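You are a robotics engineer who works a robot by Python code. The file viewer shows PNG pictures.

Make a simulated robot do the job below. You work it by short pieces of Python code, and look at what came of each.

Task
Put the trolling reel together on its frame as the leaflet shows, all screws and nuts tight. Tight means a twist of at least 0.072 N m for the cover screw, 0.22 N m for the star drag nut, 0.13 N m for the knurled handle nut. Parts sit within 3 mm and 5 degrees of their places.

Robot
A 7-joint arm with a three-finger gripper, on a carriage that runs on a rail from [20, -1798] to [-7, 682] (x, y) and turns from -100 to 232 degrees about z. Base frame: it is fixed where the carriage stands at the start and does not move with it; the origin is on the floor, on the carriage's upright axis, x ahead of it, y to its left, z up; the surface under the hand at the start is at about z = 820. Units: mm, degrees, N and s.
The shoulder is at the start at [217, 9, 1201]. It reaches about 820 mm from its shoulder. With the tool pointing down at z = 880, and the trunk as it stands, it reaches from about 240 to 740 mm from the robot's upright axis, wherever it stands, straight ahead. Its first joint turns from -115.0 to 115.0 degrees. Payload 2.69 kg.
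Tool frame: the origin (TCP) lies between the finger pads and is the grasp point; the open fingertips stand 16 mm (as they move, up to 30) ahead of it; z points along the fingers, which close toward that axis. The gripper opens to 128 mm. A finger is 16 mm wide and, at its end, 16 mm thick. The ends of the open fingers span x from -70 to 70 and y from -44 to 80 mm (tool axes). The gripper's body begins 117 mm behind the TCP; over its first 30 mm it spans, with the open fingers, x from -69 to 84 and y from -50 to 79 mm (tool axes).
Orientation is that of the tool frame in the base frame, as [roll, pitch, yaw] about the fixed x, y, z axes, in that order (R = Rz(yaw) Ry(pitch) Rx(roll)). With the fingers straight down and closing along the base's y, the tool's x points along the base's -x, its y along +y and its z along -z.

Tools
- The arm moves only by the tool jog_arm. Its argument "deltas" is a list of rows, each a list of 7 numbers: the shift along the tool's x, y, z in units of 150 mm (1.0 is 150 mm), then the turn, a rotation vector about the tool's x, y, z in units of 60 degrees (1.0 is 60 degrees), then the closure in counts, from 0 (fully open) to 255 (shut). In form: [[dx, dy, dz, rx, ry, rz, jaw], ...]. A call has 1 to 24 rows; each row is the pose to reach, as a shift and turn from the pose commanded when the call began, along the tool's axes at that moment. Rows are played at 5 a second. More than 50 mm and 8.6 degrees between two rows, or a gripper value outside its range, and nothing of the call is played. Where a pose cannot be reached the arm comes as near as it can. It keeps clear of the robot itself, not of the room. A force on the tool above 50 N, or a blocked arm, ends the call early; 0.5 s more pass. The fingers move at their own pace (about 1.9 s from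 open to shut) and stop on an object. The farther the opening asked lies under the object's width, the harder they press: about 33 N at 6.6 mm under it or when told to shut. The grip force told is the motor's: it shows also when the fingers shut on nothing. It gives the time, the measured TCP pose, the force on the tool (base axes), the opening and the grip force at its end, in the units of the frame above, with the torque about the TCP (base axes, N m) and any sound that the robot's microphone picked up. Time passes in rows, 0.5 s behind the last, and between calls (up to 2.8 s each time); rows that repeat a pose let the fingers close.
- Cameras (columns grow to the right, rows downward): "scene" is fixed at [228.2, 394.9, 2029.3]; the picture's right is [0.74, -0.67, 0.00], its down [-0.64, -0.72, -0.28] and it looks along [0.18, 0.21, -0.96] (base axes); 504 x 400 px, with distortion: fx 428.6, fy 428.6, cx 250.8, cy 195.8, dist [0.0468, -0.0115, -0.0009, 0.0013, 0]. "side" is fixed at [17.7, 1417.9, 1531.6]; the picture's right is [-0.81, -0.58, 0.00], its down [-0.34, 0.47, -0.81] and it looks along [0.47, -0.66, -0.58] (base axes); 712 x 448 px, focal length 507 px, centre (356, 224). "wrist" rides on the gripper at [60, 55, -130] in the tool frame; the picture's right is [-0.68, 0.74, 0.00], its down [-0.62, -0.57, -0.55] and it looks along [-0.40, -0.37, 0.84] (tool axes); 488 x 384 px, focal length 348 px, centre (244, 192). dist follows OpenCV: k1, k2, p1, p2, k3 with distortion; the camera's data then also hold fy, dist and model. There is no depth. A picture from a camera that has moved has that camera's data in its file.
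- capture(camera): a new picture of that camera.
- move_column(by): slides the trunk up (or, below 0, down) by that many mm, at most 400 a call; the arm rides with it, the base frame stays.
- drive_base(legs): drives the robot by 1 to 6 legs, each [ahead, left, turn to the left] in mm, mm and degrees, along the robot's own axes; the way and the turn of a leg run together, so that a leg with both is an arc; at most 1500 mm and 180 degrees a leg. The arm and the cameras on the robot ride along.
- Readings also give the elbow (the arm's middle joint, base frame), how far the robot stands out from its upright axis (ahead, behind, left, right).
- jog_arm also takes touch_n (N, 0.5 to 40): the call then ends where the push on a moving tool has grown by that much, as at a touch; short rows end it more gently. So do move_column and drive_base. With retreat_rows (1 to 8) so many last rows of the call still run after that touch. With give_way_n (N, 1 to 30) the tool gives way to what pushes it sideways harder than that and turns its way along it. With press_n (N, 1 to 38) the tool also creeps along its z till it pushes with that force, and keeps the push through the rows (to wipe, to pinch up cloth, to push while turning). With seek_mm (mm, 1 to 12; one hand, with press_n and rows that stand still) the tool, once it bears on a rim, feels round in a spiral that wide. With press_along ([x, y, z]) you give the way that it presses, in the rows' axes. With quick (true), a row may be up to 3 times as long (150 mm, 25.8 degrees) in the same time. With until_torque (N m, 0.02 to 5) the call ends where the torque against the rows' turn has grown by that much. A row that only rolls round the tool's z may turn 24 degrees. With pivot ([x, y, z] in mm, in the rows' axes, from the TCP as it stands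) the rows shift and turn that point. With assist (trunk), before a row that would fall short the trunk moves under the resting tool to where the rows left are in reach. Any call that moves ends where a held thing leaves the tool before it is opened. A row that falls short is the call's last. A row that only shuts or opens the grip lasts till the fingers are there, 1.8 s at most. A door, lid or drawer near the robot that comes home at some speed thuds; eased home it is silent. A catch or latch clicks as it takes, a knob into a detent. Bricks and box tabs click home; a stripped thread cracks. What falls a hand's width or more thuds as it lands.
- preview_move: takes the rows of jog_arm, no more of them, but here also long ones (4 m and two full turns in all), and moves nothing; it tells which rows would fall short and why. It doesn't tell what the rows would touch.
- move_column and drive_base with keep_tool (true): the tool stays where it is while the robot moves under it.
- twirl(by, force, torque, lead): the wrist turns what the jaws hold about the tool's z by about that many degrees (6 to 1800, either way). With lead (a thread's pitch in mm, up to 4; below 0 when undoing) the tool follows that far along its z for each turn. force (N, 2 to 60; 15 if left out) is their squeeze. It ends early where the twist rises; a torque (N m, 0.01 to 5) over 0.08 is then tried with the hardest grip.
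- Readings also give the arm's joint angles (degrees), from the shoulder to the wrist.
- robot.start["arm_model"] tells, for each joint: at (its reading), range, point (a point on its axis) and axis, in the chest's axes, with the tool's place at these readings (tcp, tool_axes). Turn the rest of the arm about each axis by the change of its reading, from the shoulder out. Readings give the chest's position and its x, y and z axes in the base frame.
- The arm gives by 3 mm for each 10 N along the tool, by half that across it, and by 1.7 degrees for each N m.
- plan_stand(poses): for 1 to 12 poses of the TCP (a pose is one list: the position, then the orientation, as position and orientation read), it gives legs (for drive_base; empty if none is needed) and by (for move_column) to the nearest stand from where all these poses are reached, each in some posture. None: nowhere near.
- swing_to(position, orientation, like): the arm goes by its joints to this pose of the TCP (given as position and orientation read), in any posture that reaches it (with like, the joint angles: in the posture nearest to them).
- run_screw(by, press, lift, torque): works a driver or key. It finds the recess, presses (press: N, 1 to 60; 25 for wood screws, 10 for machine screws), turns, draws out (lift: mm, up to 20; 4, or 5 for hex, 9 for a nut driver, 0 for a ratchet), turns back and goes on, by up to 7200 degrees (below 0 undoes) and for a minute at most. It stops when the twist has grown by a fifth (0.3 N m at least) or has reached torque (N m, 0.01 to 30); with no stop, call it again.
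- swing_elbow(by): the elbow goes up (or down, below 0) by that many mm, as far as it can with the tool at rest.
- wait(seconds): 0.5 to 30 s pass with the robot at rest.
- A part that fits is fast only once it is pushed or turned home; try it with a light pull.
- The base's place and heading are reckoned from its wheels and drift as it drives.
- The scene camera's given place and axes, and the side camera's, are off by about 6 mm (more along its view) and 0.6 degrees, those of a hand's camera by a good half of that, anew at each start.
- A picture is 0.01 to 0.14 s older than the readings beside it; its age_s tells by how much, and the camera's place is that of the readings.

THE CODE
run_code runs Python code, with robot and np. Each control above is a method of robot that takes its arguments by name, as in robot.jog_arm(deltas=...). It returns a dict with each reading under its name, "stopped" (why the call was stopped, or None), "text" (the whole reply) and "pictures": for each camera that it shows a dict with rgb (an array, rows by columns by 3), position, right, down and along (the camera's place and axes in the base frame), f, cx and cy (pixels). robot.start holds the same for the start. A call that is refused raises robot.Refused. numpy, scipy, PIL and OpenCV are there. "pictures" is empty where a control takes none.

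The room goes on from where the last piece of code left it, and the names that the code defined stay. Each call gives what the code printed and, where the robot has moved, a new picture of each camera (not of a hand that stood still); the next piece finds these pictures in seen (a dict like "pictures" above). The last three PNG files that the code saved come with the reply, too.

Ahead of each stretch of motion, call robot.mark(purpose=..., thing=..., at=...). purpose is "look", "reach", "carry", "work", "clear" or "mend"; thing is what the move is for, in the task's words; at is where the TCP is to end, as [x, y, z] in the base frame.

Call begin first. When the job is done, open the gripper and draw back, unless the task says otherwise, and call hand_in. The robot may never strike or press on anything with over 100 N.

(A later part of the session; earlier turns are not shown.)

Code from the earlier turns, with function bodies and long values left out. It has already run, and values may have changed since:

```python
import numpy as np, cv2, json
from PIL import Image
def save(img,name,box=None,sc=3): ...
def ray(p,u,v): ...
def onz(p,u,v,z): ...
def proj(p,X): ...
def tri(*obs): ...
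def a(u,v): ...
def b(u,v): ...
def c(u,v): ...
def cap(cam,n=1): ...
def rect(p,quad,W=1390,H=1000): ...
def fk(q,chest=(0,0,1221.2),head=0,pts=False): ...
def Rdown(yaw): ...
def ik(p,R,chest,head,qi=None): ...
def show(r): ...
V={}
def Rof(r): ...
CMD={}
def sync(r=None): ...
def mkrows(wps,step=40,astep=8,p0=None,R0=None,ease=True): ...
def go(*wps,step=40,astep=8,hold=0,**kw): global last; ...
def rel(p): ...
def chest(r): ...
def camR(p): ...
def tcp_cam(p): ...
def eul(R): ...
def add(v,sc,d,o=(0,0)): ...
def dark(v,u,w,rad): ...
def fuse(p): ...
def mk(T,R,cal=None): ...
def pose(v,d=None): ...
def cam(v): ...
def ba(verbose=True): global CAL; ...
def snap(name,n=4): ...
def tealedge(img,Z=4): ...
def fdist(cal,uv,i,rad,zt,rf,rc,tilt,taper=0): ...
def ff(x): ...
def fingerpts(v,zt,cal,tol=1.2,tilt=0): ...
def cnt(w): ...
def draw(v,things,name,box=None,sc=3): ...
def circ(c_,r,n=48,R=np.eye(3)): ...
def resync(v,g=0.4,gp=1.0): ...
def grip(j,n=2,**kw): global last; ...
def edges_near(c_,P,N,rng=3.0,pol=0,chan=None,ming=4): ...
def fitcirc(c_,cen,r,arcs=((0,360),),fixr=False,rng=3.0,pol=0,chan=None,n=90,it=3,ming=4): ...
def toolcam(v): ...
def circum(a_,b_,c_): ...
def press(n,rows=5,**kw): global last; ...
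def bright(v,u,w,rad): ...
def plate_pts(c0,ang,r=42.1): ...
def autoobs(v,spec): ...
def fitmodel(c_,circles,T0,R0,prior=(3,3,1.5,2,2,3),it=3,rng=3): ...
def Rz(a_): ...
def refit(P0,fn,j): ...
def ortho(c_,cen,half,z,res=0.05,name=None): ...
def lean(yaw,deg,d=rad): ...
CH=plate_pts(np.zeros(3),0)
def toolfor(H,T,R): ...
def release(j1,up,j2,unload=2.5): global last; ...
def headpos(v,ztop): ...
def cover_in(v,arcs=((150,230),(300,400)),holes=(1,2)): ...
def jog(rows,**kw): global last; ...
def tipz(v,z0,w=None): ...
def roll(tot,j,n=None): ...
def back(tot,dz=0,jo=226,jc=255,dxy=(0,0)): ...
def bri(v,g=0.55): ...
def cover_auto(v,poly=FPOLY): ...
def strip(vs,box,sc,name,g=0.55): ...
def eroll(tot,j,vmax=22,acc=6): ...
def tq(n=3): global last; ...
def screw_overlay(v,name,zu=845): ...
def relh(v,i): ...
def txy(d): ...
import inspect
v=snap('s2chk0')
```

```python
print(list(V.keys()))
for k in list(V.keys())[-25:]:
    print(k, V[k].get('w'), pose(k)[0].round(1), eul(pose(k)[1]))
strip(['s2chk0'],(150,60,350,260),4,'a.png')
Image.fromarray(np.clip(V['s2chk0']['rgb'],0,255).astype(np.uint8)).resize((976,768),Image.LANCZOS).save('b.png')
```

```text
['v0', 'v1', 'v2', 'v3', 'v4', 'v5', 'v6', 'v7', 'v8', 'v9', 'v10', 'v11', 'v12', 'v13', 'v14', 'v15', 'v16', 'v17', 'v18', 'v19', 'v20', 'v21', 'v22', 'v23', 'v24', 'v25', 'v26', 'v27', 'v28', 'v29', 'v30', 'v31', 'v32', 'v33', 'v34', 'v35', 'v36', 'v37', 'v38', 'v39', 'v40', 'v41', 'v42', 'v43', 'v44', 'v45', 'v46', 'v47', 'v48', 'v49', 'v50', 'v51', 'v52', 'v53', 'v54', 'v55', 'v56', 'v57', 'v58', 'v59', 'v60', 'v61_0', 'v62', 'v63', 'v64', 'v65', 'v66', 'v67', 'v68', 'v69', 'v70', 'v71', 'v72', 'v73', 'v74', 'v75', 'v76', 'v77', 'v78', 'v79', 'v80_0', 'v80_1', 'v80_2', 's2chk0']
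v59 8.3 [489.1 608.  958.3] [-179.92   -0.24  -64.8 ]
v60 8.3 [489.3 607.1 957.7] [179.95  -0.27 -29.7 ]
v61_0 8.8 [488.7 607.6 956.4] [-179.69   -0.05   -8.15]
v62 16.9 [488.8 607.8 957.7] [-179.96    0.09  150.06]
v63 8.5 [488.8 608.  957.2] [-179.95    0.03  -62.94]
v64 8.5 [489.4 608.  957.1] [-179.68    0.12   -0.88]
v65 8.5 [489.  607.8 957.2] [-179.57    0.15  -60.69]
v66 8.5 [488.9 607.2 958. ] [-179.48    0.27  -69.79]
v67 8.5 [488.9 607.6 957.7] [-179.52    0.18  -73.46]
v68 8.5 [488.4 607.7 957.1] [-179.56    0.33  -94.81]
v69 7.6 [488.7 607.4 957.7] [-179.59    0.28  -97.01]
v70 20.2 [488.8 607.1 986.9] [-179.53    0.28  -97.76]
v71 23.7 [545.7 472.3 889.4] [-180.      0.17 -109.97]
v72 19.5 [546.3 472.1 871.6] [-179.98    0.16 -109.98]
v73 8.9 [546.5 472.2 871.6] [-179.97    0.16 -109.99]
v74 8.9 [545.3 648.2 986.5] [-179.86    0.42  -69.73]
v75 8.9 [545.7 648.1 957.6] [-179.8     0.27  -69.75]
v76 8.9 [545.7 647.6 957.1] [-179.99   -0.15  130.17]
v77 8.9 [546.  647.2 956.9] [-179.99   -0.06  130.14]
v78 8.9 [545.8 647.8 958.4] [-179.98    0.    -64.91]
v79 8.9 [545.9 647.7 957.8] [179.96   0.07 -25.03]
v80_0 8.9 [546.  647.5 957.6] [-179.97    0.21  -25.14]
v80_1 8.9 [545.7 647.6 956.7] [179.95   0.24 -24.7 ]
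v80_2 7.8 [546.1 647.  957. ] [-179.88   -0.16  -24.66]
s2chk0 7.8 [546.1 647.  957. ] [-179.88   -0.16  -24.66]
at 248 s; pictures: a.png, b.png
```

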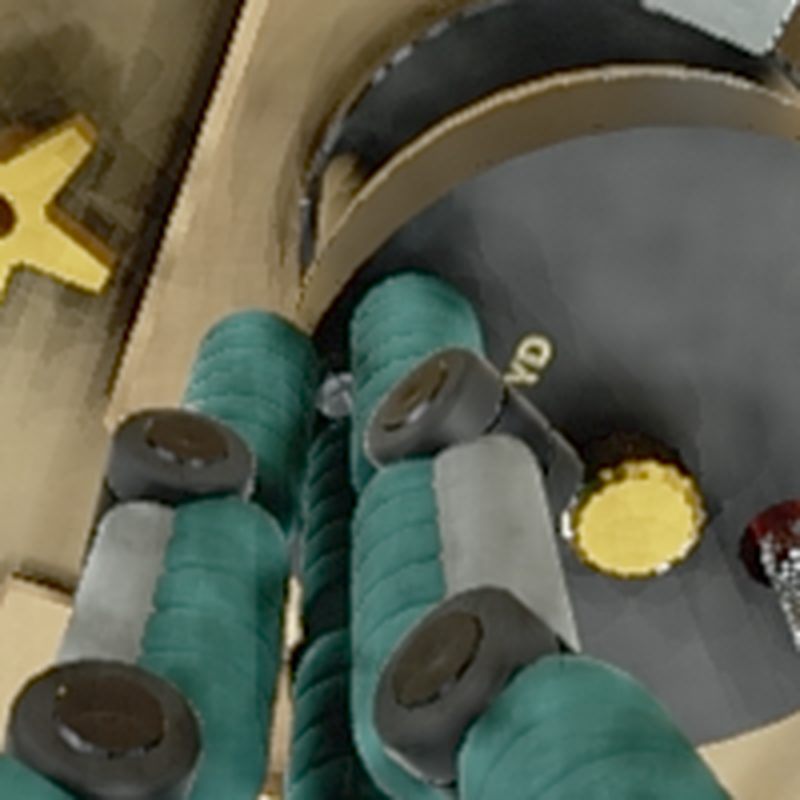

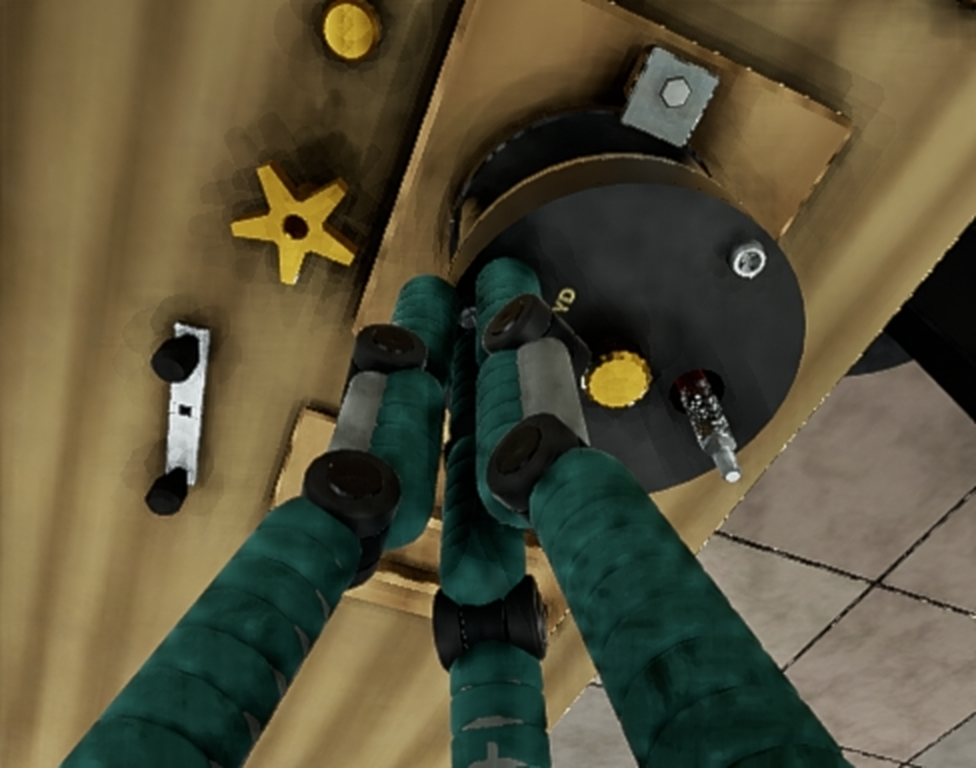

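```python
robot.mark(purpose='work',thing='cover screw 2',at=[545.5,647.4,957.3])
r=back(175,dz=-0.6,jo=218,jc=None)
snap('v81')
DONE={2,4}
T,R=cover_auto('v81'); print(T,eul(R)); d=relh('v81',1)
c_=cam('v81')
h=T+R@(CH[1]*42.2/42.1)
draw(dict(c_,rgb=255*(np.clip(c_['rgb'],0,255)/255)**0.7),[circ(h,4.6,24),circ(h+[0,0,2.2],4.6,24)],'a.png',(205,125,270,190),14)
strip(['v62','v81'],(205,125,270,190),10,'b.png',0.7)
```

```text
{'stopped': None, 'time_s': 250.6, 'position': [544.8, 648.1, 959.0], 'orientation': [179.9, -0.1, 150.4], 'wrist_force': [0.3, -0.6, 0.1], 'torque': [0.06, -0.03, 0.01], 'gripper_width': 18.7, 'grasp_force': 0.1, 'joint angles': [8.1, 25.4, 25.9, 106.5, -14.7, 55.6, 1.1]}
    ["joints allow a turn about the tool's z of: [180.0, -190.0]"]
v81 cam-tcp [546.72 648.91 959.97] [179.95  -0.18 150.56] | fk [546.83 647.33 959.15] [179.96  -0.05 150.47] | cmd [544.8 648.1 959. ] [179.9  -0.1 150.4]
   fused [546.12 648.11 959.37] [179.94  -0.11 150.47] w 18.7
  fit [ 0.15  0.09 -0.42  0.   -0.    0.24] sd [0.06 0.05 0.14 0.05 0.05 0.15] med 0.13
[503.37326963 647.44647754 927.61576546] [-0.06 -0.01  1.04]
  fit [ 0.15  0.09 -0.42  0.   -0.    0.24] sd [0.06 0.05 0.14 0.05 0.05 0.15] med 0.13
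   rel [ -0.55   0.1  -31.75]
at 251 s; pictures: scene, wrist, side, a.png, b.png
```

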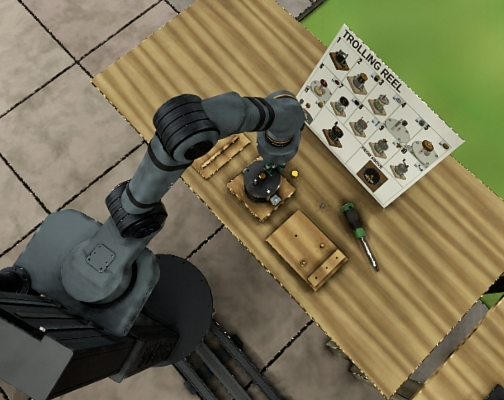

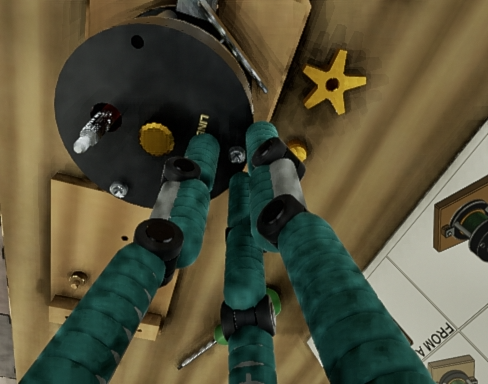

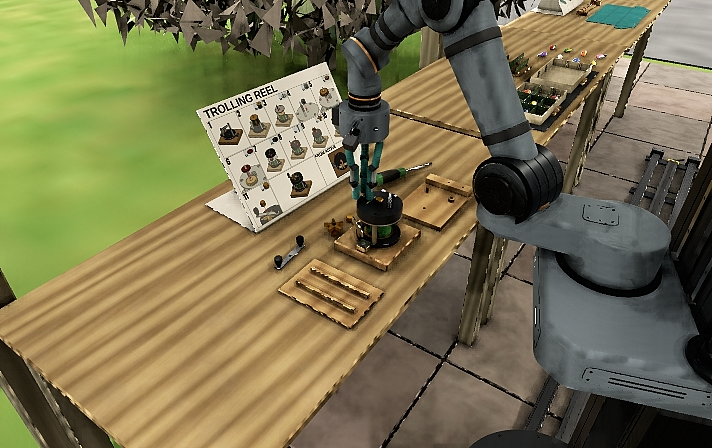

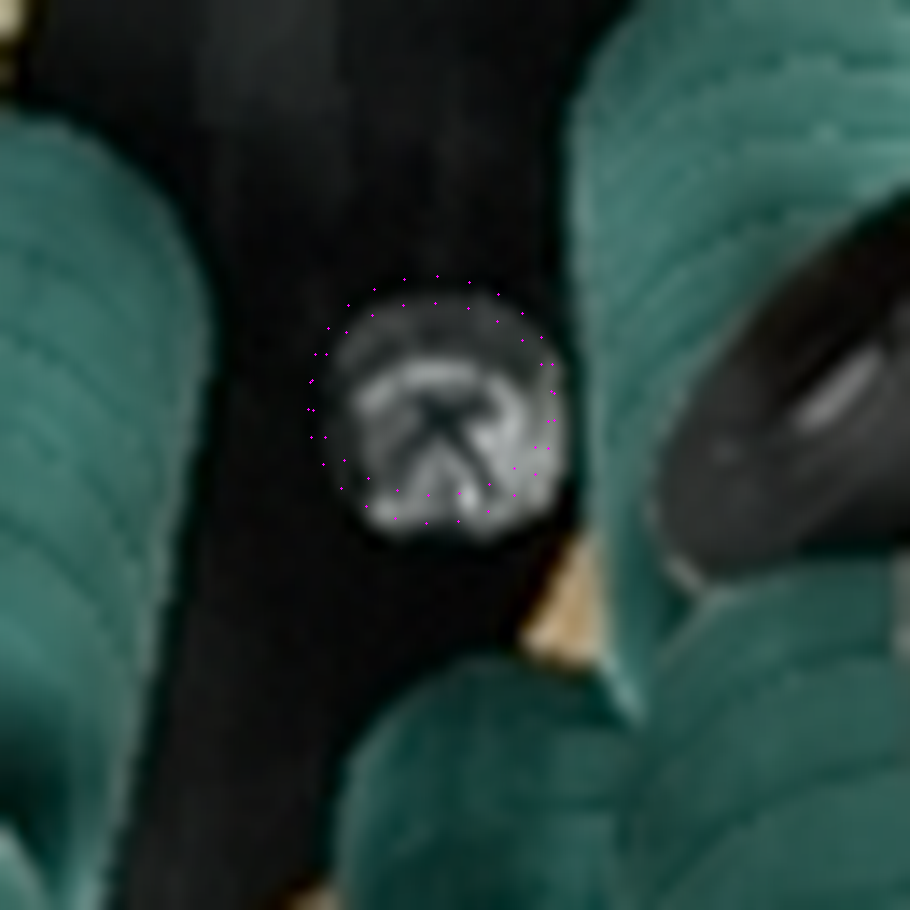

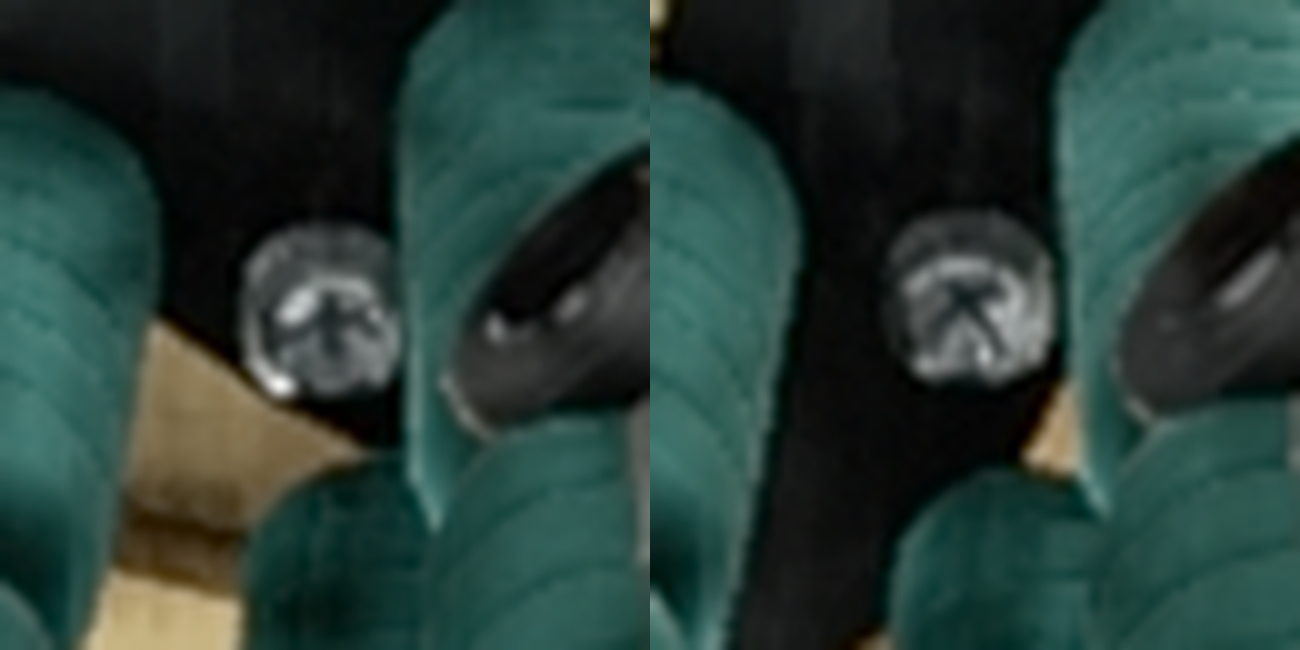

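```python
dx,dy=txy((-0.5,0.1))
r=jog([[dx/150,dy/150,1.2/150,0,0,0,218],[dx/150,dy/150,2.2/150,0,0,0,218],[dx/150,dy/150,2.2/150,0,0,0,222],[dx/150,dy/150,2.2/150,0,0,0,255],[dx/150,dy/150,2.2/150,0,0,0,255]])
snap('v82'); relh('v82',1); tq(2)
strip(['v81','v82'],(205,125,270,190),10,'b.png',0.7)
```

```text
{'stopped': None, 'time_s': 252.5, 'position': [545.6, 647.3, 958.0], 'orientation': [179.9, 0.1, 150.1], 'wrist_force': [2.3, -2.6, 0.0], 'torque': [-0.03, -0.07, 0.02], 'gripper_width': 8.5, 'grasp_force': 32.7, 'joint angles': [7.9, 25.7, 25.9, 107.0, -14.5, 54.7, 1.6]}
    ['mean force: [1.43, -1.19, 0.51]', "joints allow a turn about the tool's z of: [180.0, -190.0]"]
v82 cam-tcp [547.06 647.86 958.54] [179.9    0.22 150.33] | fk [546.8  646.81 957.45] [179.94   0.21 150.18] | cmd [545.6 647.3 958. ] [179.9   0.1 150.1]
   fused [546.48 647.32 958.  ] [179.91   0.18 150.2 ] w 8.5
  fit [ 0.56 -0.32  0.3   0.01  0.    0.13] sd [0.05 0.04 0.13 0.05 0.05 0.13] med 0.12
   rel [ -0.51   0.4  -29.66]
tz [-0.02, 0.01] yaw 150.1 w 8.5
at 254 s; pictures: scene, wrist, side, b.png
```

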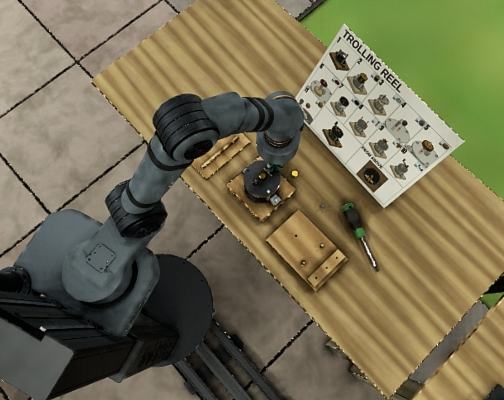

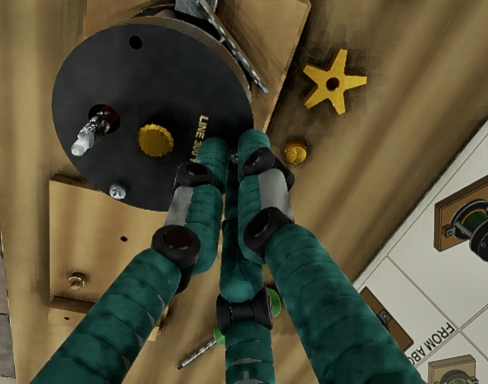

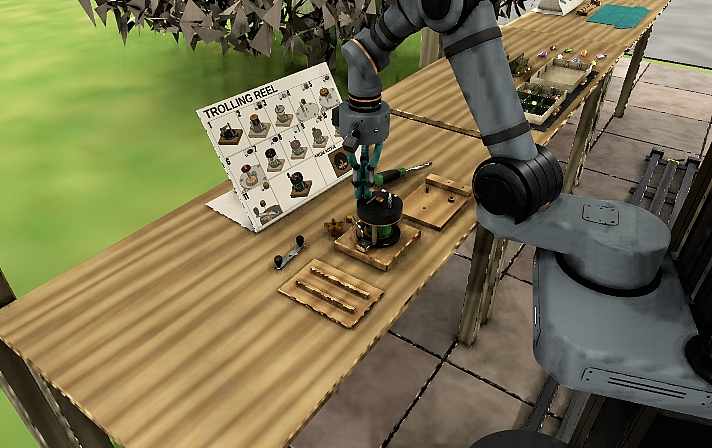

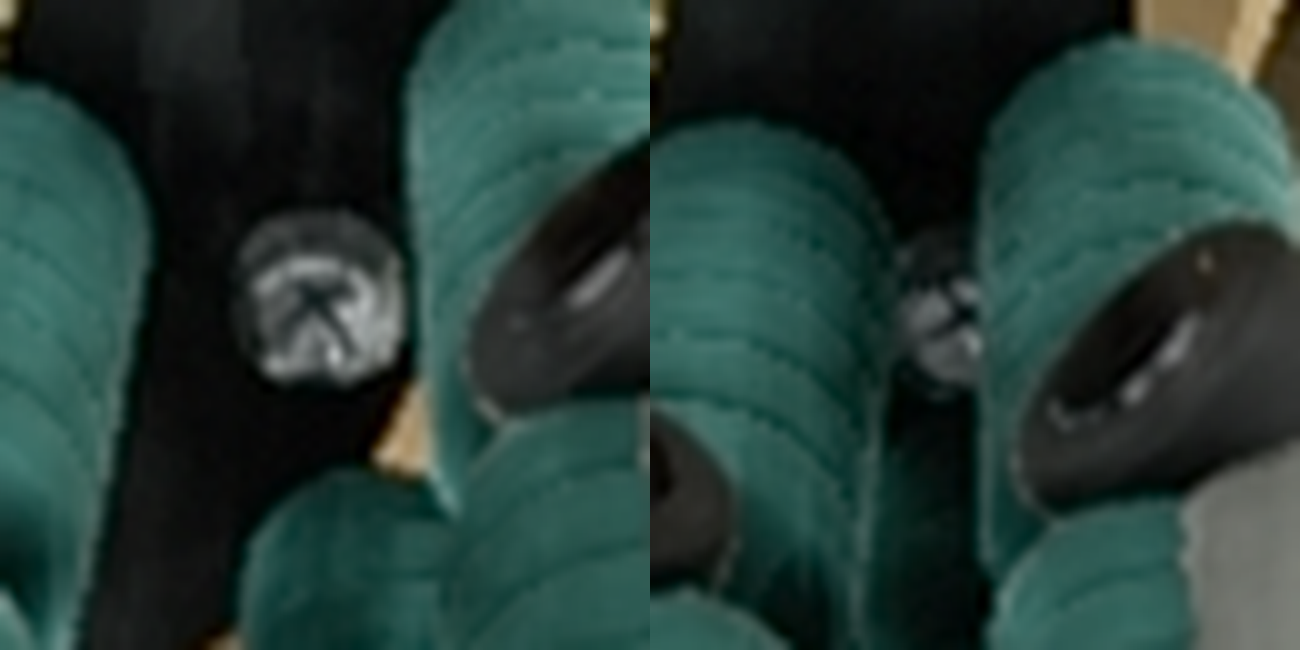

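```python
r=jog([[0,0,0,0,0,2*(i+1)/60,255] for i in range(24)],until_torque=0.11)
print(r['text'])
snap('v83'); relh('v83',1)
strip(['v82','v83'],(205,125,270,190),10,'b.png',0.6)
```

```text
{'stopped': None, 'time_s': 261.5, 'position': [545.8, 647.2, 957.5], 'orientation': [180.0, -0.1, 102.4], 'wrist_force': [4.5, 0.0, 0.8], 'torque': [-0.01, -0.1, 0.06], 'gripper_width': 7.9, 'grasp_force': 32.3, 'joint angles': [1.9, 34.2, 27.5, 104.3, -14.8, 56.4, 46.3]}
    ["joints allow a turn about the tool's z of: [130.0, -230.0]"]
time_s: 261.5
position: [545.8, 647.2, 957.5]
orientation: [180.0, -0.1, 102.4]
wrist_force: [4.5, 0.0, 0.8]
torque: [-0.01, -0.1, 0.06]
gripper_width: 7.9
grasp_force: 32.3
joint angles: [1.9, 34.2, 27.5, 104.3, -14.8, 56.4, 46.3]
elbow: [356.6, 700.2, 1363.0]
joints allow a turn about the tool's z of: [130.0, -230.0]
trunk travel left (down, up): [-745.0, 245.0]
robot x, y, heading: [-9.8, 679.8, 20.0]
stands out: [596.0, 1002.0, 252.0, 2577.0]
chest position: [-5.8, 677.6, 1127.4]
chest axes: [[0.9403, 0.3403, -0.0004], [-0.3403, 0.9403, 0.0001], [0.0005, 0.0, 1.0]]
v83 cam-tcp [545.47 646.6  957.12] [-179.95   -0.13  102.47] | fk [546.25 646.71 956.73] [-179.98   -0.19  102.33] | cmd [545.8 647.2 957.5] [180.   -0.1 102.4]
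   fused [545.84 646.84 957.12] [-179.98   -0.14  102.4 ] w 7.9
  fit [-0.45 -0.49 -0.63  0.   -0.    0.03] sd [0.19 0.05 0.3  0.05 0.05 0.13] med 0.13
   rel [ -0.88   0.64 -29.7 ]
at 262 s; pictures: scene, wrist, side, b.png
```

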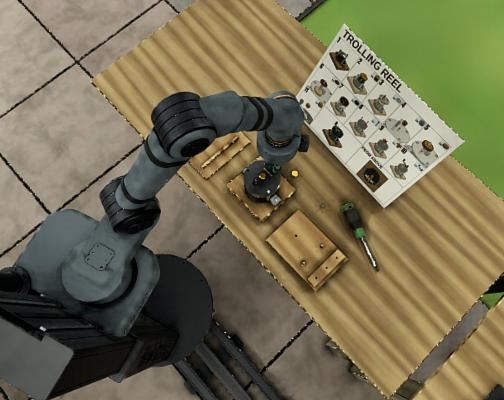

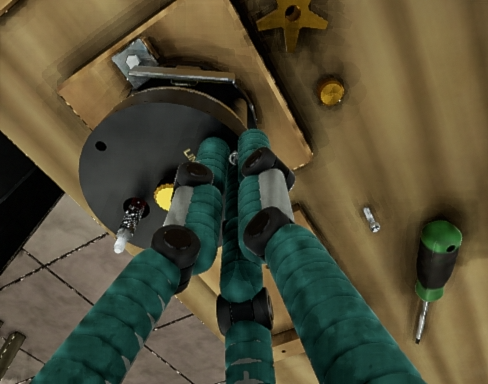

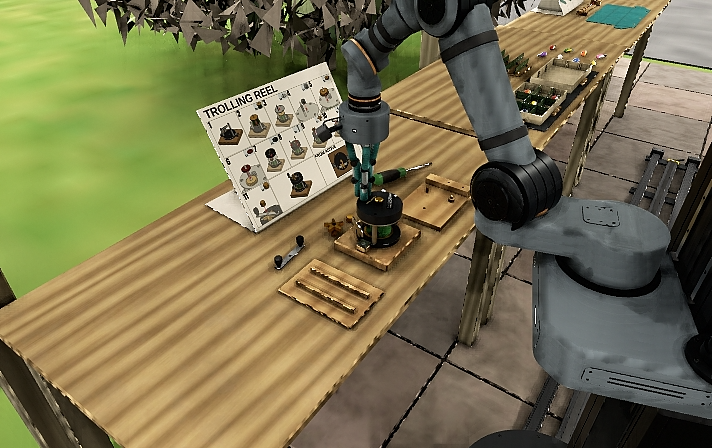

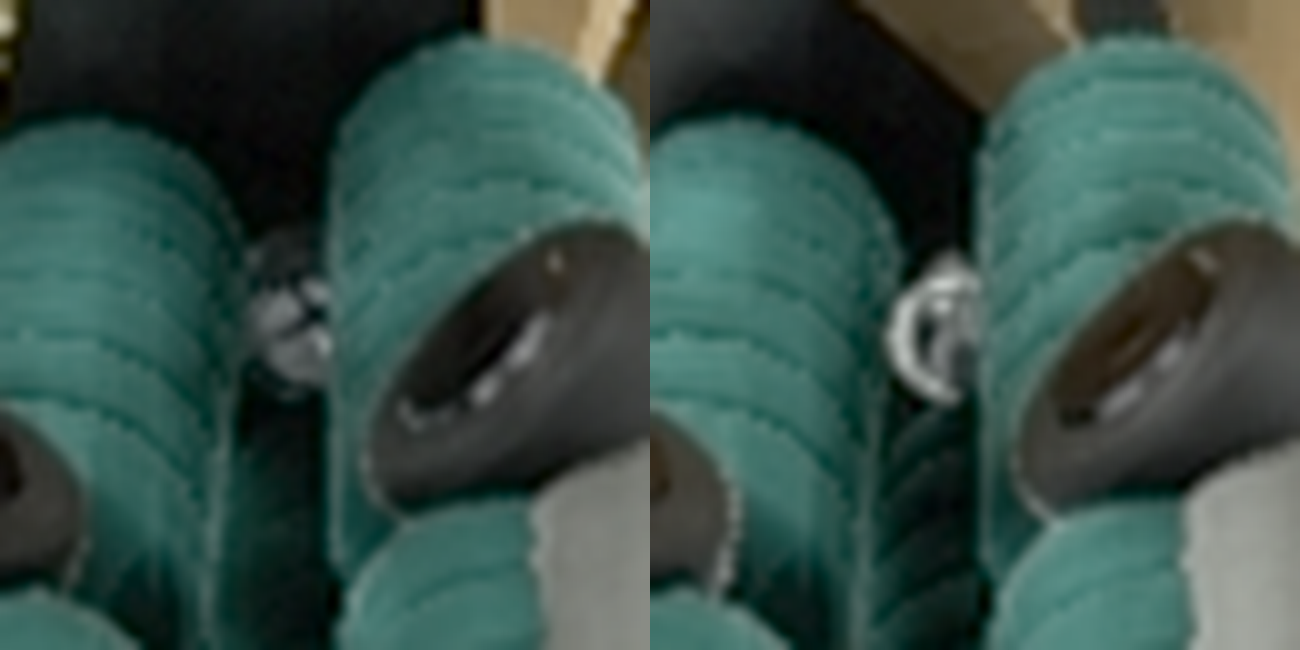

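```python
snap('v83b',8)
def zoomrow(vs,box,sc,name):
    ims=[]
    for v in vs:
        a=V[v]['rgb'][box[1]:box[3],box[0]:box[2]].mean(2)
        a=np.clip((a/np.percentile(a,99.5)),0,1)**0.7*255
        ims.append(Image.fromarray(a.astype(np.uint8)).resize((a.shape[1]*sc,a.shape[0]*sc),Image.BICUBIC))
    o=Image.new('L',(sum(i.width for i in ims),ims[0].height)); x=0
    for i in ims: o.paste(i,(x,0)); x+=i.width
    o.save(name)
zoomrow(['v73','v75','v77','v78','v79'],(224,144,246,172),12,'a.png')
zoomrow(['v80_0','v80_1','s2chk0','v82','v83b'],(224,144,246,172),12,'b.png')
zoomrow(['v64','v65','v66','v68','v69'],(224,144,246,172),12,'c.png')
```

```text
v83b cam-tcp [545.47 646.6  957.12] [-179.95   -0.13  102.47] | fk [546.25 646.71 956.73] [-179.98   -0.19  102.33] | cmd [545.8 647.2 957.5] [180.   -0.1 102.4]
   fused [545.84 646.84 957.12] [-179.98   -0.14  102.4 ] w 7.9
at 262 s; pictures: a.png, b.png, c.png
```

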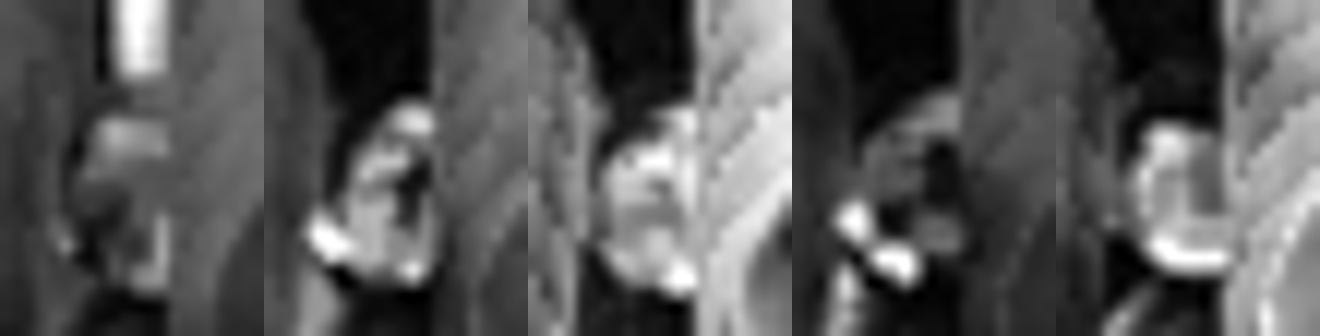

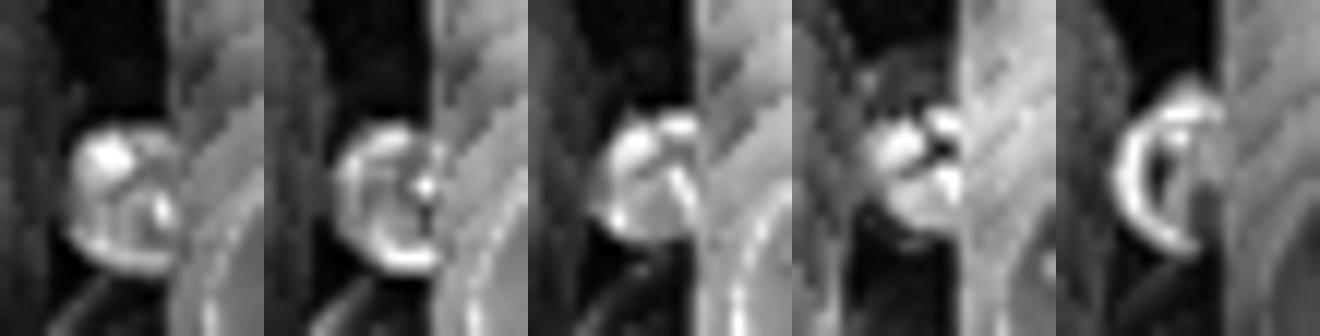

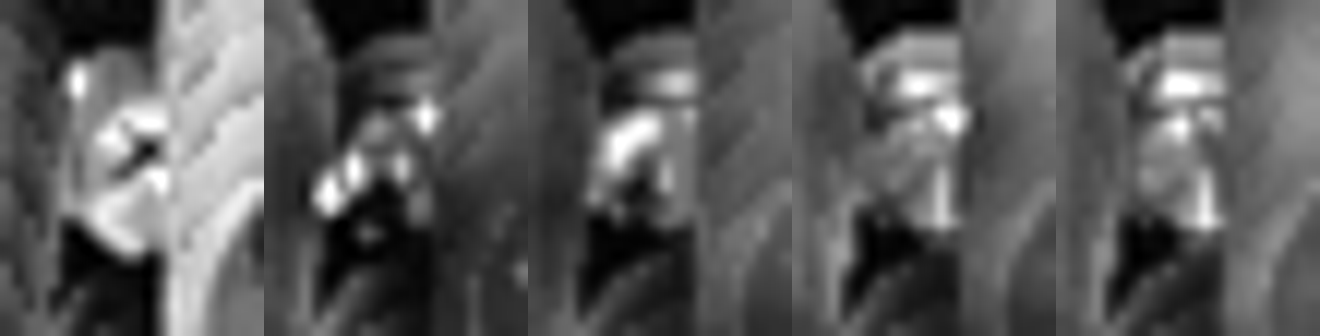

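```python
r=jog([[0,0,0,0,0,0,222],[0,0,0,0,0,0,222]])
snap('v84',8); relh('v84',1)
def headtop(vs,name,hs,z=3.2):
    ims=[]
    for v,i in zip(vs,hs):
        T,R=cover_auto(v); c_=cam(v); h=T+R@(CH[i]*42.2/42.1)+[0,0,z]
        g=np.linspace(-7,7,280); X,Y=np.meshgrid(g,-g)
        P=h+np.stack([X.ravel(),Y.ravel(),0*X.ravel()],1)
        uv=proj(c_,P).reshape(280,280,2).astype(np.float32)-0.5
        a=cv2.remap(c_['rgb'].mean(2).astype(np.float32),uv[...,0],uv[...,1],cv2.INTER_CUBIC)
        a=(np.clip(a/np.percentile(a,99.5),0,1)**0.7*255).astype(np.uint8); a=np.stack([a]*3,2)
        cv2.circle(a,(140,140),2,(255,0,255),-1); cv2.circle(a,(140,140),93,(255,0,255),1)
        ims.append(a)
    Image.fromarray(np.hstack(ims)).save(name)
headtop(['s2chk0','v81','v82','v83b','v84'],'a.png',[1]*5)
headtop(['s2chk0','v81','v82','v80_1','v78'],'b.png',[3]*5)
```

```text
{'stopped': None, 'time_s': 262.7, 'position': [545.4, 647.5, 957.9], 'orientation': [-180.0, -0.2, 102.2], 'wrist_force': [0.9, -0.3, -0.1], 'torque': [0.0, 0.04, 0.02], 'gripper_width': 16.5, 'grasp_force': 0.1, 'joint angles': [1.9, 34.2, 27.5, 104.1, -14.9, 56.6, 46.4]}
    ['mean force: [0.28, 0.27, 0.3]', "joints allow a turn about the tool's z of: [130.0, -230.0]"]
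v84 cam-tcp [545.99 648.91 957.04] [-179.96   -0.1   102.37] | fk [545.59 647.45 957.72] [-180.     -0.15  102.21] | cmd [545.4 647.5 957.9] [-180.    -0.2  102.2]
   fused [545.66 647.95 957.55] [-179.99   -0.15  102.26] w 16.5
  fit [ 0.04  0.26 -0.13  0.    0.    0.17] sd [0.17 0.05 0.27 0.05 0.05 0.15] med 0.12
   rel [ -0.21   0.37 -29.64]
  fit [ 0.32 -0.56 -0.35  0.01 -0.    0.  ] sd [0.12 0.05 0.2  0.05 0.05 0.2 ] med 0.12
  fit [ 0.15  0.09 -0.42  0.   -0.    0.24] sd [0.06 0.05 0.14 0.05 0.05 0.15] med 0.13
  fit [ 0.56 -0.32  0.3   0.01  0.    0.13] sd [0.05 0.04 0.13 0.05 0.05 0.13] med 0.12
  fit [-0.43 -0.49 -0.59  0.   -0.    0.04] sd [0.19 0.05 0.29 0.05 0.05 0.13] med 0.13
  fit [ 0.04  0.26 -0.13  0.    0.    0.17] sd [0.17 0.05 0.27 0.05 0.05 0.15] med 0.12
  fit [ 0.32 -0.56 -0.35  0.01 -0.    0.  ] sd [0.12 0.05 0.2  0.05 0.05 0.2 ] med 0.12
  fit [ 0.15  0.09 -0.42  0.   -0.    0.24] sd [0.06 0.05 0.14 0.05 0.05 0.15] med 0.13
  fit [ 0.56 -0.32  0.3   0.01  0.    0.13] sd [0.05 0.04 0.13 0.05 0.05 0.13] med 0.12
  fit [-0.12  0.09  0.1   0.03 -0.    0.  ] sd [0.14 0.05 0.22 0.09 0.05 0.2 ] med 0.13
  fit [-0.09 -0.3   0.72  0.02 -0.85  0.21] sd [0.05 0.05 0.2  0.06 0.26 0.16] med 0.13
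at 263 s; pictures: scene, wrist, side, a.png, b.png
```

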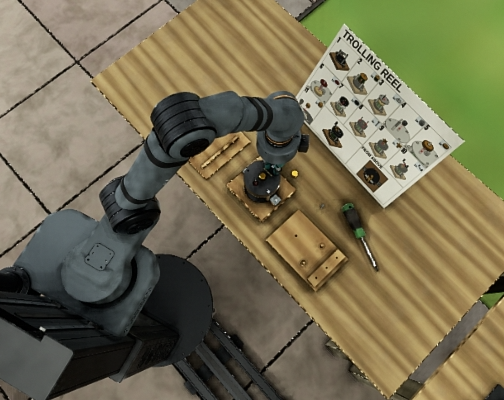

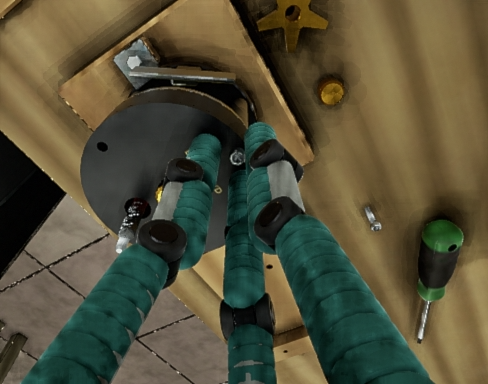

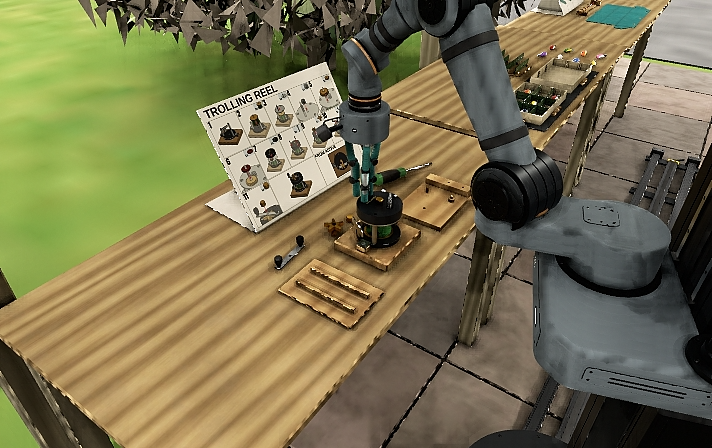

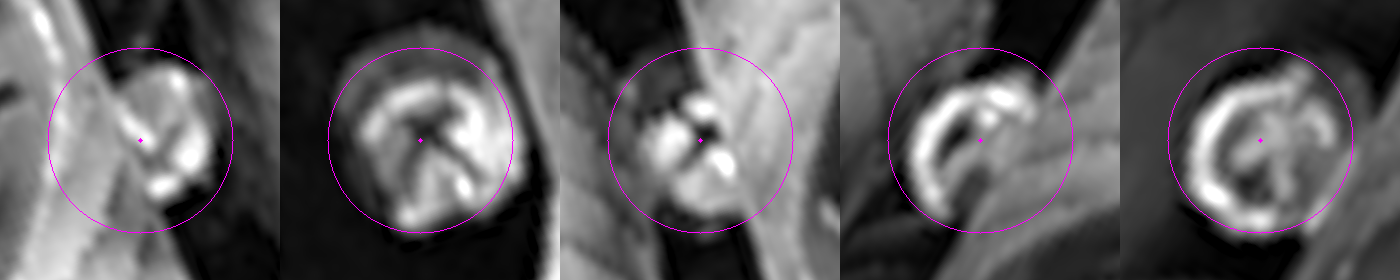

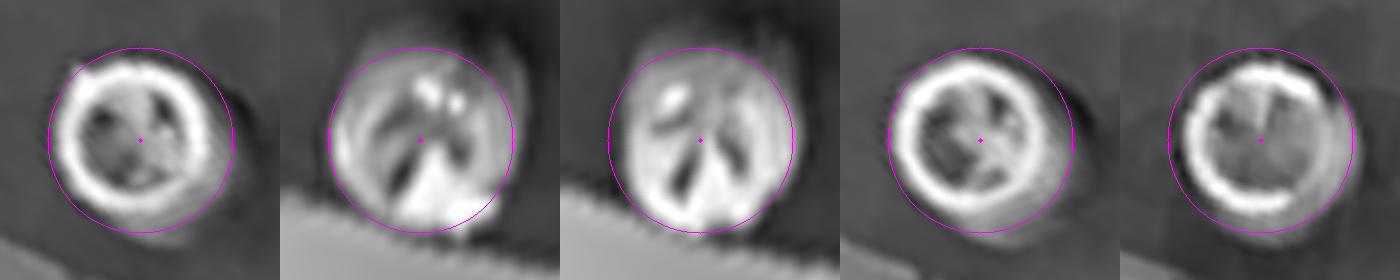

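```python
dx,dy=txy((-0.2,0.3))
r=jog([[dx/150,dy/150,0.3/150,0,0,0,232],[dx/150,dy/150,0.8/150,0,0,0,232],[dx/150,dy/150,0.8/150,0,0,0,255],[dx/150,dy/150,0.8/150,0,0,0,255]])
snap('v85'); relh('v85',1)
```

```text
{'stopped': None, 'time_s': 264.3, 'position': [545.2, 648.1, 956.3], 'orientation': [180.0, 0.0, 102.3], 'wrist_force': [3.0, 0.5, 2.2], 'torque': [-0.02, 0.02, -0.02], 'gripper_width': 9.0, 'grasp_force': 32.8, 'joint angles': [1.7, 34.4, 27.4, 104.5, -14.8, 56.0, 46.6]}
    ['mean force: [2.63, 0.82, 1.78]', "joints allow a turn about the tool's z of: [130.0, -230.0]"]
v85 cam-tcp [544.81 647.71 956.29] [-179.95    0.05  102.34] | fk [545.54 647.77 956.98] [179.85   0.   102.23] | cmd [545.2 648.1 956.3] [180.    0.  102.3]
   fused [545.18 647.86 956.52] [179.97   0.02 102.29] w 9.0
  fit [-0.26  0.06 -0.06 -0.    0.    0.09] sd [0.18 0.05 0.29 0.05 0.05 0.13] med 0.13
   rel [ -0.03   0.21 -28.55]
at 264 s; pictures: scene, wrist, side
```

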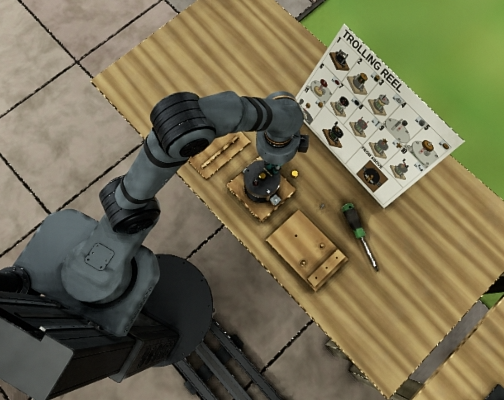

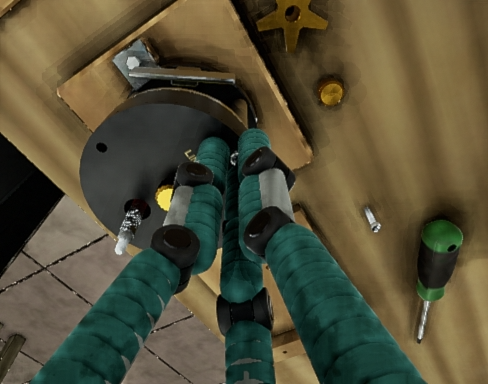

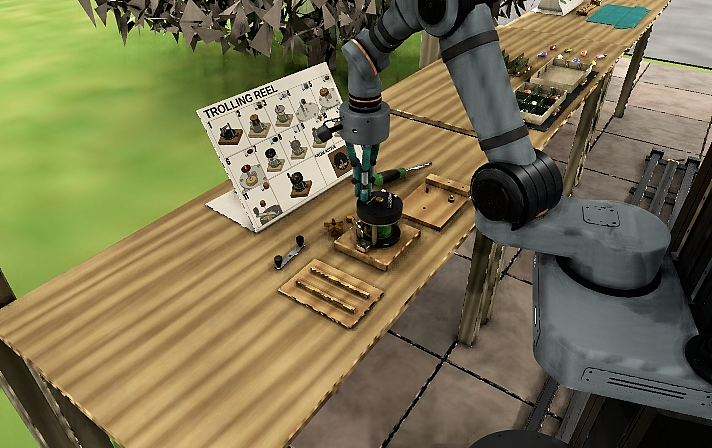

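```python
r=robot.twirl(by=100,force=33,torque=0.12,lead=0.8); last=r; print(r['text']); sync()
snap('v86',8); relh('v86',1)
headtop(['v81','v84','v86'],'a.png',[1]*3)
```

```text
time_s: 275.3
position: [545.2, 647.4, 958.2]
orientation: [-180.0, 0.0, 73.8]
wrist_force: [0.8, -0.3, 0.8]
mean force: [0.0, 0.1, 0.27]
torque: [0.0, 0.0, -0.02]
gripper_width: 15.3
grasp_force: 0.0
joint angles: [-1.8, 39.0, 28.5, 102.4, -15.2, 57.3, 73.5]
elbow: [354.9, 706.6, 1363.5]
trunk travel left (down, up): [-745.0, 245.0]
robot x, y, heading: [-9.8, 679.7, 20.0]
stands out: [611.0, 1002.0, 252.0, 2577.0]
chest position: [-6.9, 678.6, 1127.7]
chest axes: [[0.9403, 0.3403, 0.0], [-0.3403, 0.9403, 0.0], [0.0, 0.0, 1.0]]
fingers rolled: 17.0
strokes: 2
stopped: the twist at the wrist rose to the torque asked for
v86 cam-tcp [545.89 648.09 957.69] [-179.99   -0.02   73.86] | fk [546.14 648.13 957.25] [179.96  -0.06  73.85] | cmd [545.2 647.4 958.2] [180.    0.   73.8]
   fused [545.74 647.87 957.71] [179.99  -0.03  73.84] w 15.3
  fit [-0.22  0.33  0.28 -0.    0.    0.16] sd [0.52 0.09 0.77 0.05 0.05 0.25] med 0.13
   rel [ -0.55   0.52 -29.4 ]
  fit [ 0.15  0.09 -0.42  0.   -0.    0.24] sd [0.06 0.05 0.14 0.05 0.05 0.15] med 0.13
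  fit [ 0.04  0.26 -0.13  0.    0.    0.17] sd [0.17 0.05 0.27 0.05 0.05 0.15] med 0.12
  fit [-0.22  0.33  0.28 -0.    0.    0.16] sd [0.52 0.09 0.77 0.05 0.05 0.25] med 0.13
at 275 s; pictures: scene, wrist, side, a.png
```

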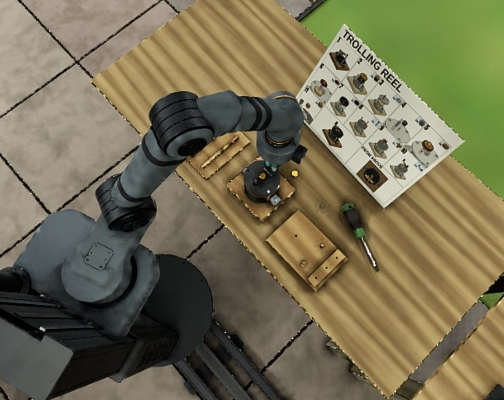

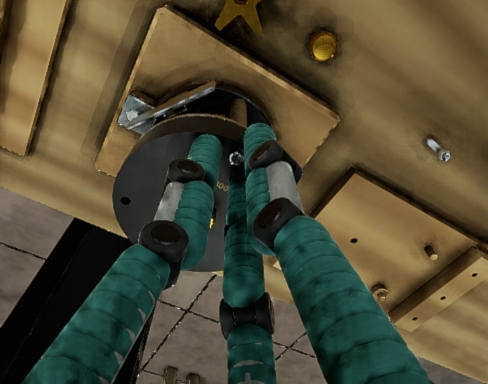

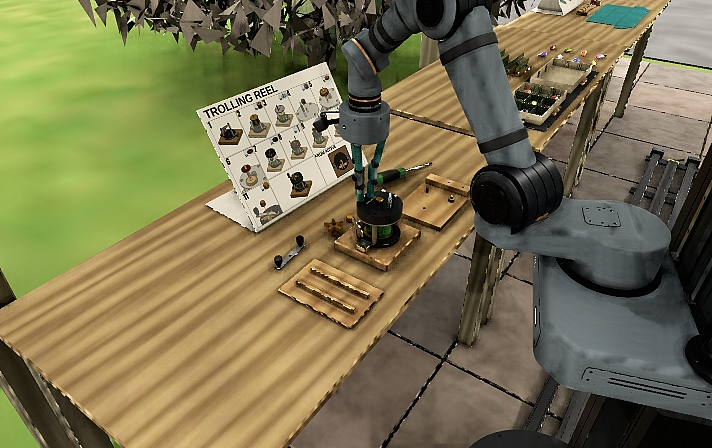

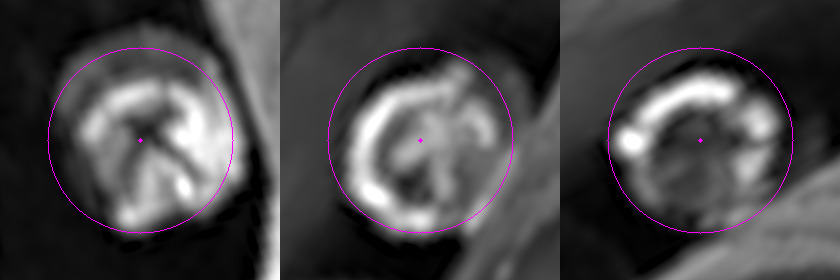

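```python
DONE={2,4}
robot.mark(purpose='reach',thing='cover screw 3',at=[592.1,489.1,871.6])
p0=CMD['p'].copy()
r=go((p0+[0,0,12],CMD['R'],220),([547,643,988],88,215),([585,520,965],150,208),([592.1,489.1,915],178,208),([592.1,489.1,894],185,208),([592.1,489.1,888],185,208),hold=1)
snap('v87'); screw_overlay('v87','a.png')
```

```text
{'stopped': None, 'time_s': 278.9, 'position': [590.7, 489.8, 887.1], 'orientation': [-179.8, -0.2, -174.8], 'wrist_force': [-0.5, 0.3, 0.2], 'torque': [-0.02, -0.02, 0.01], 'gripper_width': 23.7, 'grasp_force': 0.0, 'joint angles': [29.3, 16.0, 46.9, 85.5, -15.1, 55.7, -45.1]}
    ["joints allow a turn about the tool's z of: [230.0, -130.0]"]
v87 cam-tcp [591.21 488.95 886.73] [-179.95   -0.21 -174.76] | fk [591.51 488.38 887.06] [-179.87   -0.21 -174.91] | cmd [592.1 489.1 888. ] [ 180.    0. -175.]
   fused [591.14 489.04 886.96] [-179.87   -0.21 -174.82] w 23.7
at 279 s; pictures: scene, wrist, side, a.png
```

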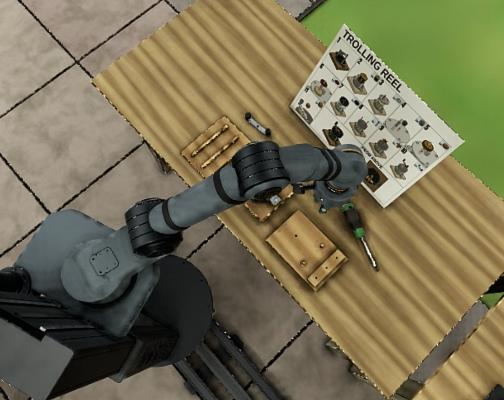

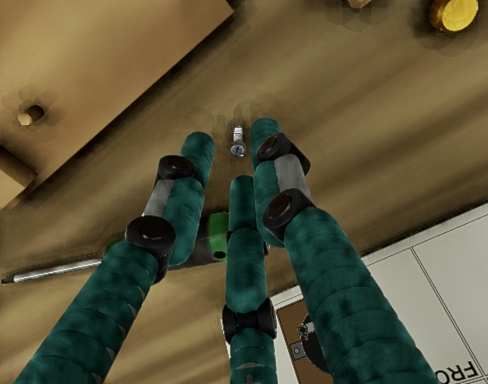

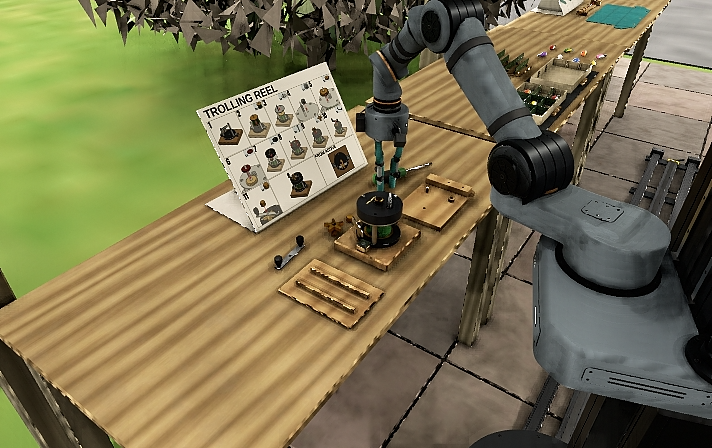

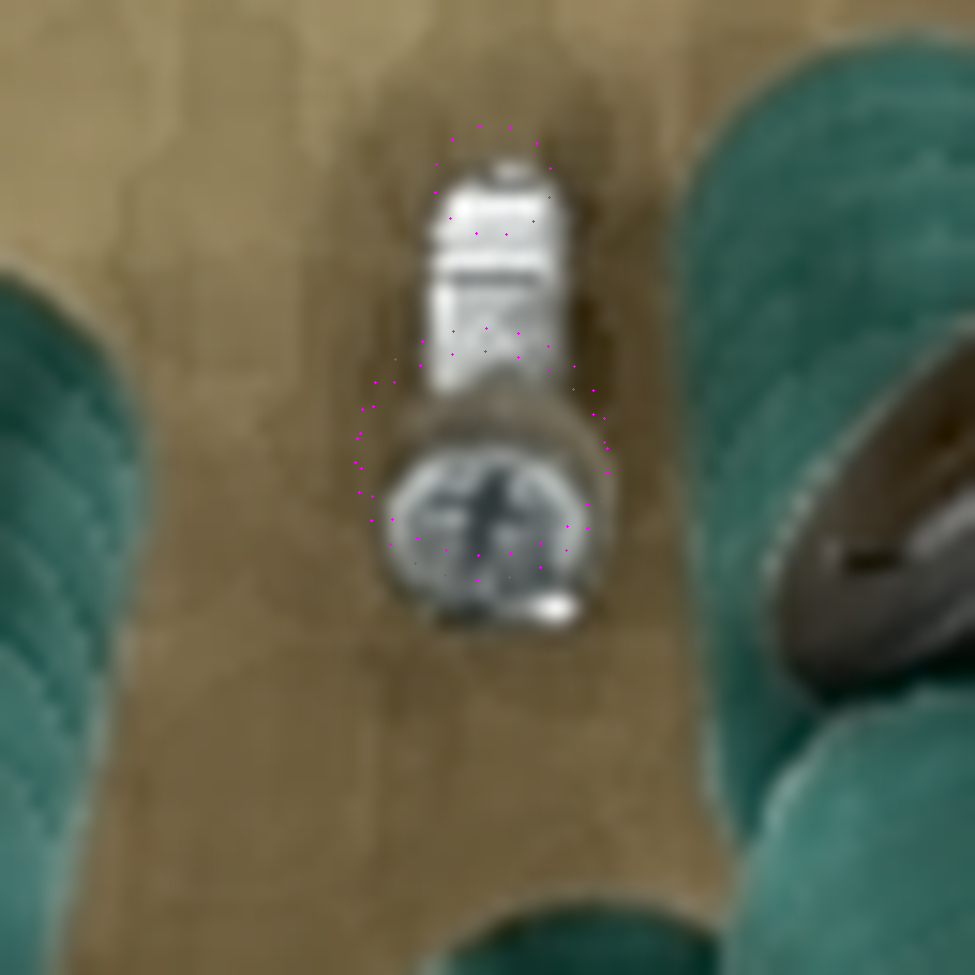

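```python
r=go(([592.4,488.6,879],185,214),([592.4,488.6,873.5],185,218),([592.4,488.6,871.6],185,218),hold=1)
snap('v88'); screw_overlay('v88','a.png')
```

```text
{'stopped': None, 'time_s': 279.6, 'position': [591.8, 488.5, 871.3], 'orientation': [179.9, 0.0, -174.7], 'wrist_force': [0.4, -0.2, -0.5], 'torque': [0.0, -0.04, 0.01], 'gripper_width': 18.6, 'grasp_force': 0.1, 'joint angles': [29.2, 16.3, 48.9, 85.8, -13.8, 52.9, -44.8]}
    ["joints allow a turn about the tool's z of: [230.0, -130.0]"]
v88 cam-tcp [592.03 489.62 872.01] [ 179.93    0.08 -174.64] | fk [591.71 488.7  871.05] [ 179.86    0.   -174.9 ] | cmd [592.4 488.6 871.6] [ 180.    0. -175.]
   fused [591.85 488.94 871.45] [ 179.9     0.03 -174.75] w 18.6
at 280 s; pictures: scene, wrist, side, a.png
```

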